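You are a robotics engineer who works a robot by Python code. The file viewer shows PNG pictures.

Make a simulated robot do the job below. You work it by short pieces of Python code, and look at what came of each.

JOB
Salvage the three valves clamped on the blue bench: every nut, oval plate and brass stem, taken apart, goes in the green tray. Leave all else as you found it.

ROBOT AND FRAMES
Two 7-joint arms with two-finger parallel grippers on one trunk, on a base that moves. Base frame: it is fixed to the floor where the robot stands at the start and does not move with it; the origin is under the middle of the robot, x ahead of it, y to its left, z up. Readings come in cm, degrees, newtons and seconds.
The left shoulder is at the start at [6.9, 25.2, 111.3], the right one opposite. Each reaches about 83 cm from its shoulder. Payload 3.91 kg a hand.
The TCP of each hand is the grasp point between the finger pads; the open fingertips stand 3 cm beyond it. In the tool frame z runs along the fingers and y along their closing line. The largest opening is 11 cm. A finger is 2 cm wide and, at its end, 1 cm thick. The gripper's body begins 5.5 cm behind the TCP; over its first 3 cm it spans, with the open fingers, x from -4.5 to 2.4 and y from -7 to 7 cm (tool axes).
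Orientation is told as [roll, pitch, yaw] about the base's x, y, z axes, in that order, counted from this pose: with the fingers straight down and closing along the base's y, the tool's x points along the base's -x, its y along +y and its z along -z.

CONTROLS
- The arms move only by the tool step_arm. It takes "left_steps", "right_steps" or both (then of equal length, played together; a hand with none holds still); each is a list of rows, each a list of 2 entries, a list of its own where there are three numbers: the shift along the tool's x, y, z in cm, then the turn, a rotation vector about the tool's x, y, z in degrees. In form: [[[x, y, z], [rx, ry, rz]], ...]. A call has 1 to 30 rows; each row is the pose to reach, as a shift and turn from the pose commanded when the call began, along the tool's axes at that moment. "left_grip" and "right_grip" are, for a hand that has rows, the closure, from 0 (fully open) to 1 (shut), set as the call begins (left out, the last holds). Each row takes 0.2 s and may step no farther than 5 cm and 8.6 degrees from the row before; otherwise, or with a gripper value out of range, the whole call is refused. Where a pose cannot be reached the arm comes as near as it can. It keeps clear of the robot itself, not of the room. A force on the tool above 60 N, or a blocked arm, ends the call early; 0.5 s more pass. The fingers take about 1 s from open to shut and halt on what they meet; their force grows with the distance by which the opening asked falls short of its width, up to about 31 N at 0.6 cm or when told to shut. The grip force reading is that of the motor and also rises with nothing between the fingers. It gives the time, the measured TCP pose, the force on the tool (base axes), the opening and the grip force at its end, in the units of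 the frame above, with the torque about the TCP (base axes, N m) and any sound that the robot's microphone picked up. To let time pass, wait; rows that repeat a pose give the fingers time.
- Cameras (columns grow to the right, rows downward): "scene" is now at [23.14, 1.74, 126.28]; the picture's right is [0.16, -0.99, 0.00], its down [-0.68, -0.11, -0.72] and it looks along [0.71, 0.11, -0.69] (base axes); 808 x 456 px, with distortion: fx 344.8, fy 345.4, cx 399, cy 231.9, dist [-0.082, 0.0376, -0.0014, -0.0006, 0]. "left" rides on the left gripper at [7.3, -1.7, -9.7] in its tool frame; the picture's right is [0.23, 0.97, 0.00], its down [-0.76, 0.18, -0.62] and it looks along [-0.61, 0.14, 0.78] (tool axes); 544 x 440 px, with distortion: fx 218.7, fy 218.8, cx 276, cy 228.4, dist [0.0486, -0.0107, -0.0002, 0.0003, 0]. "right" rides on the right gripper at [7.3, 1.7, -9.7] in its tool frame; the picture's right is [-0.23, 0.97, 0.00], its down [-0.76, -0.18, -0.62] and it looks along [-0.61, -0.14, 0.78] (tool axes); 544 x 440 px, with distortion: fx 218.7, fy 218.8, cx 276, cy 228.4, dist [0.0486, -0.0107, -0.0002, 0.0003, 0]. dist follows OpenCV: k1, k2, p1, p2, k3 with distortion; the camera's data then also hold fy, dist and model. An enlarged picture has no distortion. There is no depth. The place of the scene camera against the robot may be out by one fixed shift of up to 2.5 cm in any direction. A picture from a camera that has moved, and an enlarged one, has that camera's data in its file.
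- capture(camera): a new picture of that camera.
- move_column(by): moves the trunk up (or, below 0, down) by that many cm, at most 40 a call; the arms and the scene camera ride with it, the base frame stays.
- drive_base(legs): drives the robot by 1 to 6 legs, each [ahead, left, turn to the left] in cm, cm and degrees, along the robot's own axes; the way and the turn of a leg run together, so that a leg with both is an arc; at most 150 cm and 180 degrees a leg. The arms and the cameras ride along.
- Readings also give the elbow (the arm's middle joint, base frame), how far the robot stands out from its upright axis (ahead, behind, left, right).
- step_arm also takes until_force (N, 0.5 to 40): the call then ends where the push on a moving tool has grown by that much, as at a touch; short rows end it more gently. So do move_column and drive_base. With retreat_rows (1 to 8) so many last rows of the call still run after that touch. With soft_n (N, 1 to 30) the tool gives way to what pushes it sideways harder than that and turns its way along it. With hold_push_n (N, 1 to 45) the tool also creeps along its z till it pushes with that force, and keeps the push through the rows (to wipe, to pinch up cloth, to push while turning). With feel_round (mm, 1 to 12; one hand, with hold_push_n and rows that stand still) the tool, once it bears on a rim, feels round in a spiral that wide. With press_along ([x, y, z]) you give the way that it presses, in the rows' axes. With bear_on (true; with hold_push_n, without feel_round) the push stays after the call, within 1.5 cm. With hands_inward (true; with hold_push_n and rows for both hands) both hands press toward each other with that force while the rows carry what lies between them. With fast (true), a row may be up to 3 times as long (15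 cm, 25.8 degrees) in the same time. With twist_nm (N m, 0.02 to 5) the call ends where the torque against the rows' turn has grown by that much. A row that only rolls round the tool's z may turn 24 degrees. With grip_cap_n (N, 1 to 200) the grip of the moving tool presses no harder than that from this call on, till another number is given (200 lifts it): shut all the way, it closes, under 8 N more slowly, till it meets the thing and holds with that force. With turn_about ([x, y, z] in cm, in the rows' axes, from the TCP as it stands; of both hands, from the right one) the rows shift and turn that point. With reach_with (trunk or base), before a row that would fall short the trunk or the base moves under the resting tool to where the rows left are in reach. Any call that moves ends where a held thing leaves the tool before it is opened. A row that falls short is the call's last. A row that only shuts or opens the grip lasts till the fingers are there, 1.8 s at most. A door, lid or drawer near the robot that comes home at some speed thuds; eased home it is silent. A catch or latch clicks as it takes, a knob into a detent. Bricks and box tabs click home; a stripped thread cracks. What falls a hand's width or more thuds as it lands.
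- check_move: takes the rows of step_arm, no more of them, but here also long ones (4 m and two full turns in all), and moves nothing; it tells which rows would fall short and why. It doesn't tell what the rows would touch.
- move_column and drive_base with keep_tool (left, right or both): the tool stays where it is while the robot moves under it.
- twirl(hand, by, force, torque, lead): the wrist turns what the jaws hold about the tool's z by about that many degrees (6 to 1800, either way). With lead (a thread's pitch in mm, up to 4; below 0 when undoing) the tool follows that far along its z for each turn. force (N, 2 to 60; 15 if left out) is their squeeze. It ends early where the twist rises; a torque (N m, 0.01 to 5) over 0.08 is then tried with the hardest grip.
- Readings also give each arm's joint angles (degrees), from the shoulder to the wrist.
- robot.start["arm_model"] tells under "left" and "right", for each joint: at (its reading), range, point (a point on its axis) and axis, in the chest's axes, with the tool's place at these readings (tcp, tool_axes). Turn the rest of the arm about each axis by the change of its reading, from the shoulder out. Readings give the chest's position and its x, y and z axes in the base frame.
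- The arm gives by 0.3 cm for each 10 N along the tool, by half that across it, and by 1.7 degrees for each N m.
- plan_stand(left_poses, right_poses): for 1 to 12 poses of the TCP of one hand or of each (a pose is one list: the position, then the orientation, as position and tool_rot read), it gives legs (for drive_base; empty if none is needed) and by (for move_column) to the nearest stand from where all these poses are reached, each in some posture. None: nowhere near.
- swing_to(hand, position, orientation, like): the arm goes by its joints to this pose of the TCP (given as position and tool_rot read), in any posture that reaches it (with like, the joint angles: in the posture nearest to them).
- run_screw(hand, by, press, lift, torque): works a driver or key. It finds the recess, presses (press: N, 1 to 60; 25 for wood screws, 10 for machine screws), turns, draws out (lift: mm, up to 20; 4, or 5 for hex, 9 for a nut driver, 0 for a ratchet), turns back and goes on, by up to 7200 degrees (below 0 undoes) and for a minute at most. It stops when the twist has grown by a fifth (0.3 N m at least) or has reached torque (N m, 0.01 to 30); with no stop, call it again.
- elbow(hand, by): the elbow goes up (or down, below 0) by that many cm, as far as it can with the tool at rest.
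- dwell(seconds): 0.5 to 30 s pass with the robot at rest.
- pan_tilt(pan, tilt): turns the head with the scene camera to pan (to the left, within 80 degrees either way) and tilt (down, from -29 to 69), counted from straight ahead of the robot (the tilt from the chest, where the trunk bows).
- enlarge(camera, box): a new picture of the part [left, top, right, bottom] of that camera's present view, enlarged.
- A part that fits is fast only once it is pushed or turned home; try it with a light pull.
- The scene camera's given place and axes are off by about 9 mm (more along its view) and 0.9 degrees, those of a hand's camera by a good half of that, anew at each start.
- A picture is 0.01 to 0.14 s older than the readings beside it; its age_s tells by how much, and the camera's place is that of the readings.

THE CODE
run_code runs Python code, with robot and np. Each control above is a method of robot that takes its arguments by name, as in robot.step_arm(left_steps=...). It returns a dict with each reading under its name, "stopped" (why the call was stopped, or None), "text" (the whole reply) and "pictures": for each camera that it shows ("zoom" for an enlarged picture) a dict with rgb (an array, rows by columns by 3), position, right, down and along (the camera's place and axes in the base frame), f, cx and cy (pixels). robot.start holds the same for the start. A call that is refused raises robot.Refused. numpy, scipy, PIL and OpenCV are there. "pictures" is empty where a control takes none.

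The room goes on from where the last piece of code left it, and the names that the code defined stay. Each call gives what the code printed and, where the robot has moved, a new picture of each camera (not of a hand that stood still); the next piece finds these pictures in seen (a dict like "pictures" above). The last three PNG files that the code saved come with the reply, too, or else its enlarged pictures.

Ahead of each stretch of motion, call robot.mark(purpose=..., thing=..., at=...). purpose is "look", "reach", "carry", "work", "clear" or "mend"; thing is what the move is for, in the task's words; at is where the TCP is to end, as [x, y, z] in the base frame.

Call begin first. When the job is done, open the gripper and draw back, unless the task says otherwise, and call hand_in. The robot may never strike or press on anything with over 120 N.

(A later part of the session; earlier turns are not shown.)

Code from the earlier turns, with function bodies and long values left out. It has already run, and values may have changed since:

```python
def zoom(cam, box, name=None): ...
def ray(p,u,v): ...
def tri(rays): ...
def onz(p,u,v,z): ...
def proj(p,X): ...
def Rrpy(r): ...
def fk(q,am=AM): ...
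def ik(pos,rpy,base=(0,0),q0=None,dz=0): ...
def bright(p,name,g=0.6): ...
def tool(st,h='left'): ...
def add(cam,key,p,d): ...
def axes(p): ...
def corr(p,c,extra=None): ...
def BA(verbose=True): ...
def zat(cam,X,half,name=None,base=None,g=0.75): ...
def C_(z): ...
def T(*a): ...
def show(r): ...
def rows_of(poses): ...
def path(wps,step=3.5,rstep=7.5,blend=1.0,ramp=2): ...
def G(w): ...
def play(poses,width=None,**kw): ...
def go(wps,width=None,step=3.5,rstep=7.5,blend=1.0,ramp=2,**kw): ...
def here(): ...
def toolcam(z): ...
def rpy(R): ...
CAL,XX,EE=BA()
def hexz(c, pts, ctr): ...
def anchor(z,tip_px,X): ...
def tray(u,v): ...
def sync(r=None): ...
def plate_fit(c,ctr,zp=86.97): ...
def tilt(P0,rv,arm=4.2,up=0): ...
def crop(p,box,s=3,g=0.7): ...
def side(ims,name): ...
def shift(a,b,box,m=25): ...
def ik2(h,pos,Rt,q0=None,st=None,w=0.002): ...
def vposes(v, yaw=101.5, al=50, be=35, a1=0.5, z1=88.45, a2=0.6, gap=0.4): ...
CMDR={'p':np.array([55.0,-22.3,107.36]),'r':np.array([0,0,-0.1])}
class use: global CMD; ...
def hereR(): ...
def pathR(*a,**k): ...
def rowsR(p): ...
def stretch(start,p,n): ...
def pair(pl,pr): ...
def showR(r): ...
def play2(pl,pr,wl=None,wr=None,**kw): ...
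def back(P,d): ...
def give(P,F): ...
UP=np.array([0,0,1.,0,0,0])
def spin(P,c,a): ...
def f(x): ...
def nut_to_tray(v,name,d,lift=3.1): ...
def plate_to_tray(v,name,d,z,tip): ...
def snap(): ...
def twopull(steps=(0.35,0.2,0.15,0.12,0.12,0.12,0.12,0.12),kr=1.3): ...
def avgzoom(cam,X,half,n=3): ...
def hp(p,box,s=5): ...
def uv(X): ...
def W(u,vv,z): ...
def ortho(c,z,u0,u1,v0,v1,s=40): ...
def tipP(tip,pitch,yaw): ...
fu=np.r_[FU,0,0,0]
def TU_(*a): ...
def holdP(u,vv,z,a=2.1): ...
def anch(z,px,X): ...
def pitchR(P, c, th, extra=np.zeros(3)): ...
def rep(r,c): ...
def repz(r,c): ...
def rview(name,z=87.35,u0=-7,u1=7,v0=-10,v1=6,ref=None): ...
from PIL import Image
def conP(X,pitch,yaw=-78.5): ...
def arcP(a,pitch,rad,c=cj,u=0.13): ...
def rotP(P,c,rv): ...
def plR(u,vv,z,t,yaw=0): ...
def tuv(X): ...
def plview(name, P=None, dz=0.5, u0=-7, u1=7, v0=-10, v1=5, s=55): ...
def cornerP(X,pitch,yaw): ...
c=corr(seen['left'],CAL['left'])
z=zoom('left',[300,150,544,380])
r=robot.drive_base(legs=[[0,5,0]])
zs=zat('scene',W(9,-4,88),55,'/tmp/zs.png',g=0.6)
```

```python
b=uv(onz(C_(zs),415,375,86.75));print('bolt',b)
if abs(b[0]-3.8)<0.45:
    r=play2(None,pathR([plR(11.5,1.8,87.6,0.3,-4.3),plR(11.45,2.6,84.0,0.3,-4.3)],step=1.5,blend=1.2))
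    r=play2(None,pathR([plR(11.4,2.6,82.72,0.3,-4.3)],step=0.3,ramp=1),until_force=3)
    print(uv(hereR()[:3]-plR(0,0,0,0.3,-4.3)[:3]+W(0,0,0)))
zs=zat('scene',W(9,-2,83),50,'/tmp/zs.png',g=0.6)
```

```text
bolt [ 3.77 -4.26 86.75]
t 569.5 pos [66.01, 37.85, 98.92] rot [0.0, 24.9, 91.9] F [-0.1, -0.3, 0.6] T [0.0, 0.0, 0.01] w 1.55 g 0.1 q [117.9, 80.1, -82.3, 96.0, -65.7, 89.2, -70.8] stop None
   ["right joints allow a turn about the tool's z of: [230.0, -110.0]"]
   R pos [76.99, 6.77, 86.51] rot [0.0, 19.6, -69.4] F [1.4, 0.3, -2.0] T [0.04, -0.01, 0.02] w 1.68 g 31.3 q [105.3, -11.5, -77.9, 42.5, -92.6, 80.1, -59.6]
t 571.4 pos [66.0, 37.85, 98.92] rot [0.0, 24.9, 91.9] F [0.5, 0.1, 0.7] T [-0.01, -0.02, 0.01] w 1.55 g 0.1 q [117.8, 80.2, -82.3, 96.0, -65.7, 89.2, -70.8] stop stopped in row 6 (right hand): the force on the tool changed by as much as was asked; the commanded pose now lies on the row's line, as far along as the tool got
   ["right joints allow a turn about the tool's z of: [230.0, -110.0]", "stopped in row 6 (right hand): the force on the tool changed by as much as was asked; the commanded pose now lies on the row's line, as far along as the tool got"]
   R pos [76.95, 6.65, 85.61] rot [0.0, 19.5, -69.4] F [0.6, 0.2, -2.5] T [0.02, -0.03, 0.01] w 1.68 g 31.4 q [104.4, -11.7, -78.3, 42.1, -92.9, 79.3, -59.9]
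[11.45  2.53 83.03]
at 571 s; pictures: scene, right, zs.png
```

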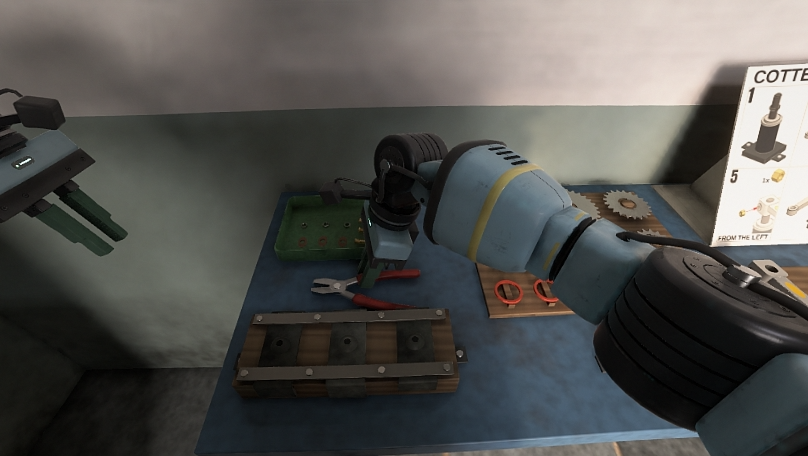

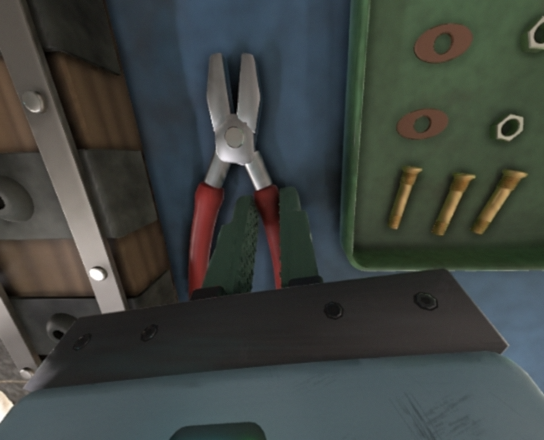

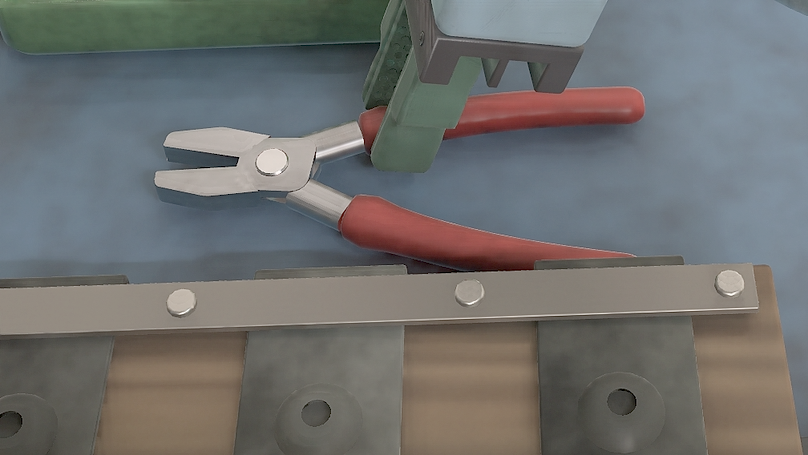

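```python
robot.mark(purpose='work',thing='pliers (shut them as found)',at=list(plR(11.3,2.6,82.85,0,-17.5)[:3]))
ps=[plR(11.4,2.6,82.85,0,-4.3),plR(11.4,2.6,82.82,0,-4.6)]+[plR(11.4-0.1*k,2.6,82.82,0,-4.3-13.2*k) for k in [0.1,0.25,0.42,0.6,0.76,0.88,0.96,1.0]]
r=play2(None,ps,until_force=10)
zs=zat('scene',W(9,-2,83),50,'/tmp/zs.png',g=0.6)
zr=zat('right',W(11,2,83),100,'/tmp/zr.png',g=0.7)
```

```text
t 573.9 pos [66.0, 37.86, 98.92] rot [0.0, 24.9, 91.9] F [0.6, 0.6, 1.0] T [-0.01, 0.02, -0.03] w 1.55 g 0.0 q [117.8, 80.2, -82.3, 96.0, -65.7, 89.2, -70.8] stop None
   ["right joints allow a turn about the tool's z of: [210.0, -130.0]"]
   R pos [75.71, 6.13, 85.4] rot [-0.3, 20.4, -82.6] F [2.9, 1.5, 3.8] T [0.07, 0.08, -0.02] w 1.68 g 30.4 q [102.8, -5.1, -79.5, 56.5, -96.4, 75.3, -39.2]
at 574 s; pictures: scene, right, zs.png, zr.png
```

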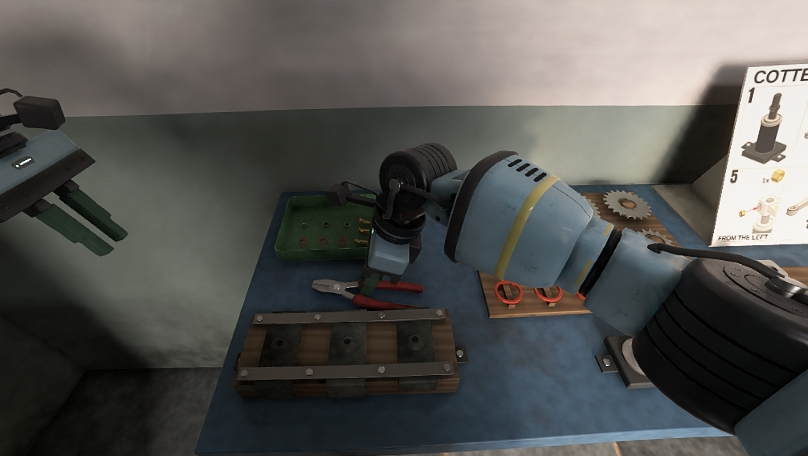

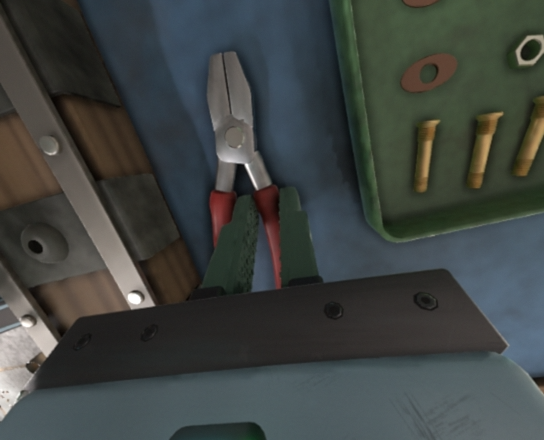

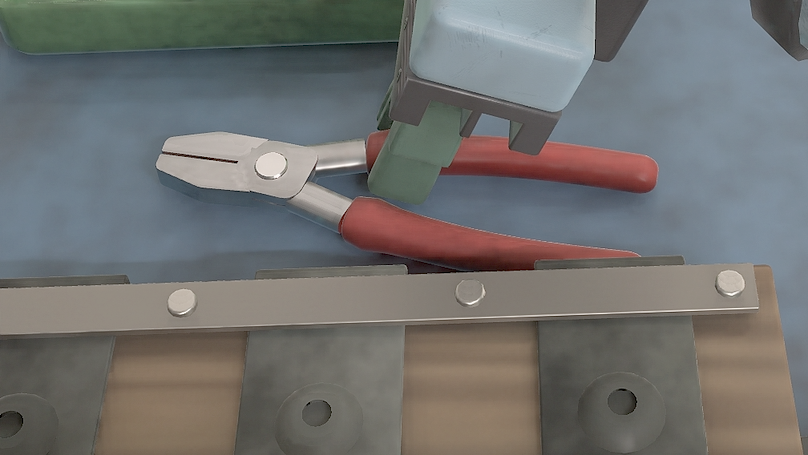

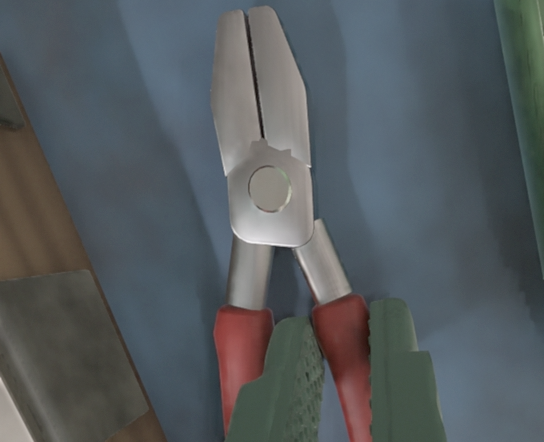

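```python
h=hereR();RH=np.r_[62,-22,103,0,20,-80]
robot.mark(purpose='clear',thing='pliers',at=list(RH[:3]))
r=play2(None,[h+0.05*UP+0.03*fu,h+0.08*UP+0.06*fu],wr=2.1)
r=play2(None,pathR([h+0.06*fu+2.5*UP],step=1.2,ramp=1))
pl,pr=pair(path([np.r_[60,33,103,0,20,92]]),pathR([h+9*UP+np.r_[-1,-3,0,0,0,0],RH],step=3.5,blend=3))
txt=robot.check_move(left_steps=rows_of(pl),right_steps=rowsR(pr))['text'];print(txt)
if txt.startswith('every'): r=play2(pl,pr,wl=11,wr=11)
zs=zat('scene',W(9,-2,83),50,'/tmp/zs.png',g=0.6)
zt=zat('scene',np.r_[tray(0,0)[:2],83],42,'/tmp/zt.png',g=0.6)
```

```text
t 574.8 pos [65.98, 37.85, 98.94] rot [0.0, 24.9, 91.9] F [-0.3, 1.1, 0.4] T [0.02, -0.03, -0.01] w 1.55 g 0.0 q [117.9, 80.2, -82.3, 96.0, -65.7, 89.2, -70.8] stop None
   ["right joints allow a turn about the tool's z of: [210.0, -130.0]"]
   R pos [75.76, 6.24, 85.43] rot [-0.3, 20.4, -82.6] F [-0.4, 0.9, 0.0] T [0.02, 0.01, 0.03] w 2.11 g 0.1 q [102.7, -5.1, -79.5, 56.5, -96.5, 75.2, -39.1]
t 576.0 pos [65.99, 37.85, 98.93] rot [0.0, 24.9, 91.9] F [0.0, -0.1, -0.5] T [0.01, -0.01, -0.03] w 1.55 g 0.1 q [117.8, 80.2, -82.3, 96.0, -65.7, 89.2, -70.8] stop None
   ["right joints allow a turn about the tool's z of: [210.0, -130.0]"]
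   R pos [75.76, 6.14, 87.68] rot [-0.3, 20.4, -82.6] F [-0.3, 0.0, -0.1] T [0.02, 0.01, 0.0] w 2.12 g 0.0 q [104.8, -4.7, -78.5, 57.7, -95.5, 77.1, -38.0]
every row is in reach
t 579.0 pos [59.9, 33.04, 103.08] rot [0.0, 19.9, 92.2] F [0.6, 0.5, -0.2] T [-0.01, -0.02, 0.02] w 10.97 g 0.0 q [121.6, 85.2, -77.3, 114.6, -66.2, 93.3, -55.0] stop None
   ["left joints allow a turn about the tool's z of: [110.0, -220.0]", "right joints allow a turn about the tool's z of: [200.0, -140.0]"]
   R pos [62.13, -22.13, 102.67] rot [-0.2, 20.3, -79.9] F [0.3, 0.3, 0.1] T [-0.01, -0.01, -0.01] w 11.0 g 0.0 q [108.3, 48.1, -61.6, 119.4, -75.4, 93.6, -27.5]
at 579 s; pictures: scene, right, left, zs.png, zt.png
```

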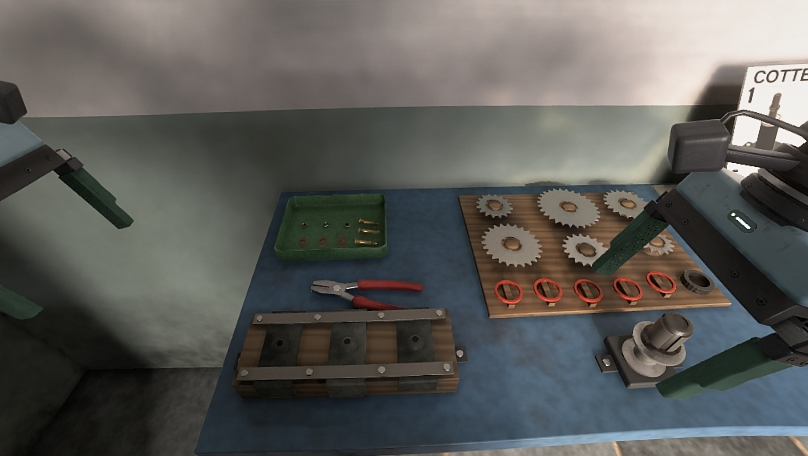

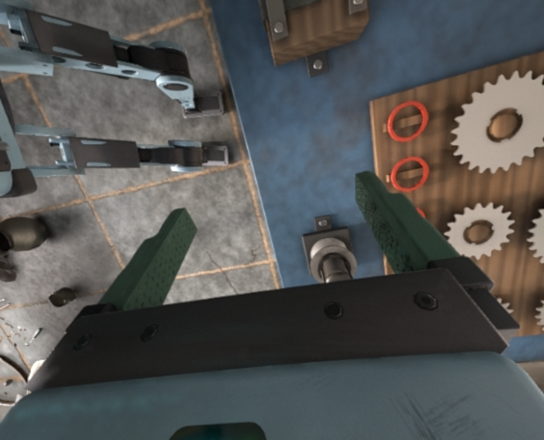

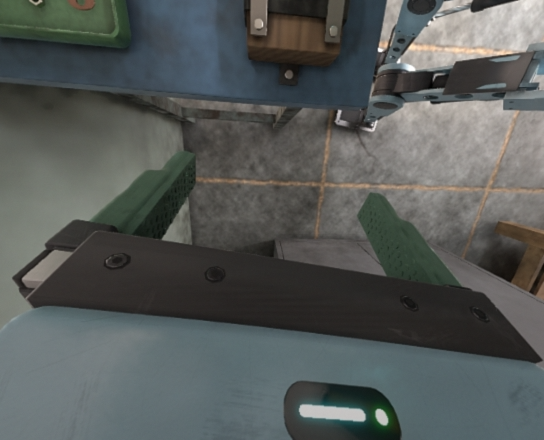

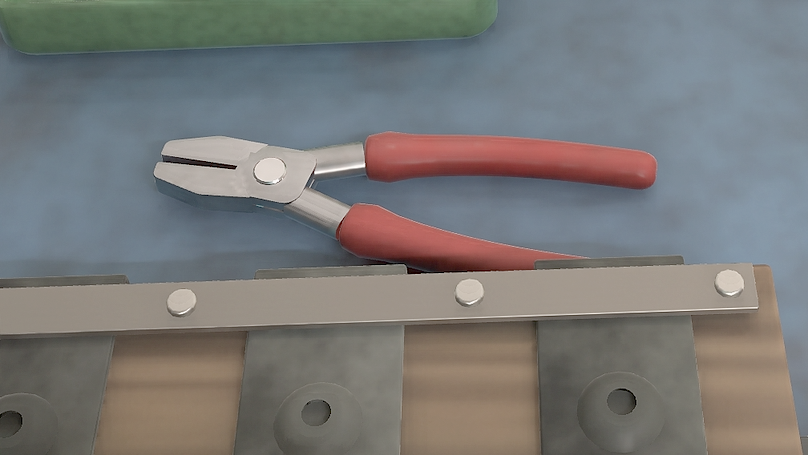

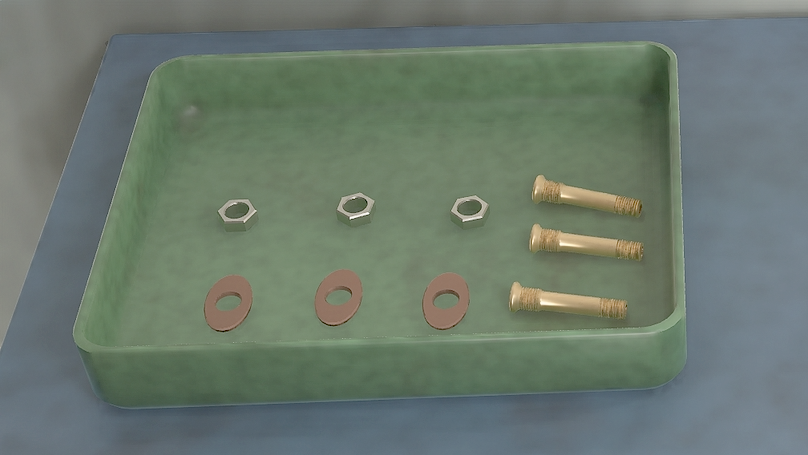

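```python
c0=corr(robot.start['pictures']['scene'],CAL['scene']);c1=corr(robot.capture(camera='scene')['pictures']['scene'],CAL['scene'])
def o(c):
    return ortho(c,83.2,-10,40,-55,20,10)
Image.fromarray(np.vstack([o(c0),o(c1)])).save('/tmp/cmp.png')
p=onz(C_(zs),269,170,83.39);n=onz(C_(zs),160,158,83.39);print('pivot',uv(p),p,'yaw',np.degrees(np.arctan2(*(n-p)[1::-1])))
print('jaw gap',np.linalg.norm(onz(C_(zs),162,153,83.39)-onz(C_(zs),158,163,83.39)))
```

```text
pivot [11.17  2.78 83.39] [73.79 11.37 83.39] yaw 91.41844663937735
jaw gap 0.4404304798916222
at 579 s; pictures: cmp.png
```

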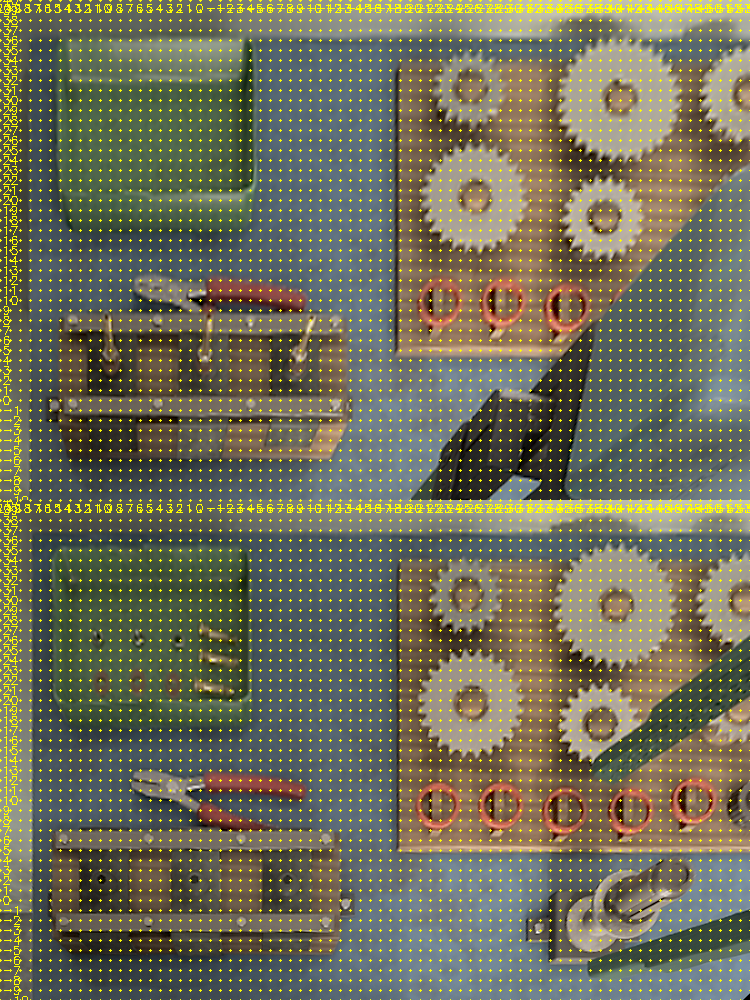

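```python
zs=zat('scene',W(11.5,4.5,83.3),20,None)
Image.fromarray(ortho(C_(zs),83.39,9,14,0,8,110)).save('/tmp/sv.png')
```

```text
at 579 s; pictures: sv.png
```

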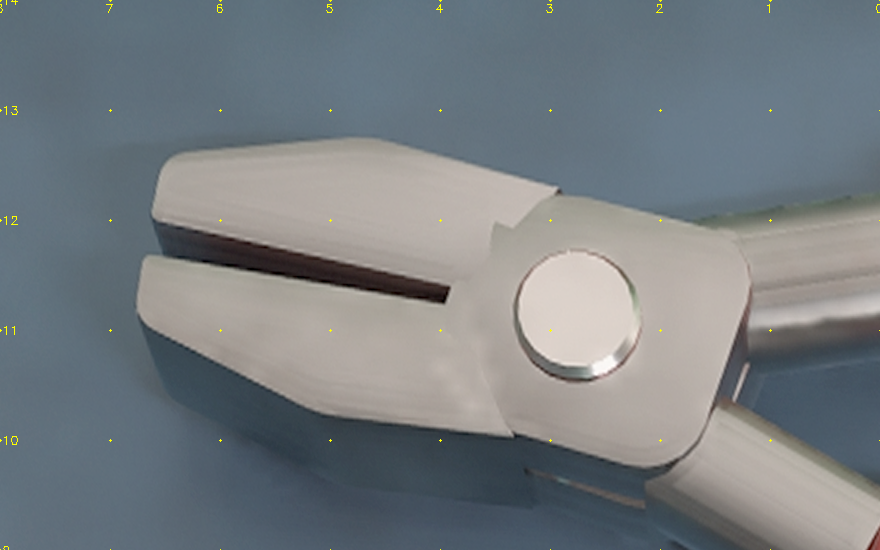

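Request:
hand_in()

```text
Handed in.
```

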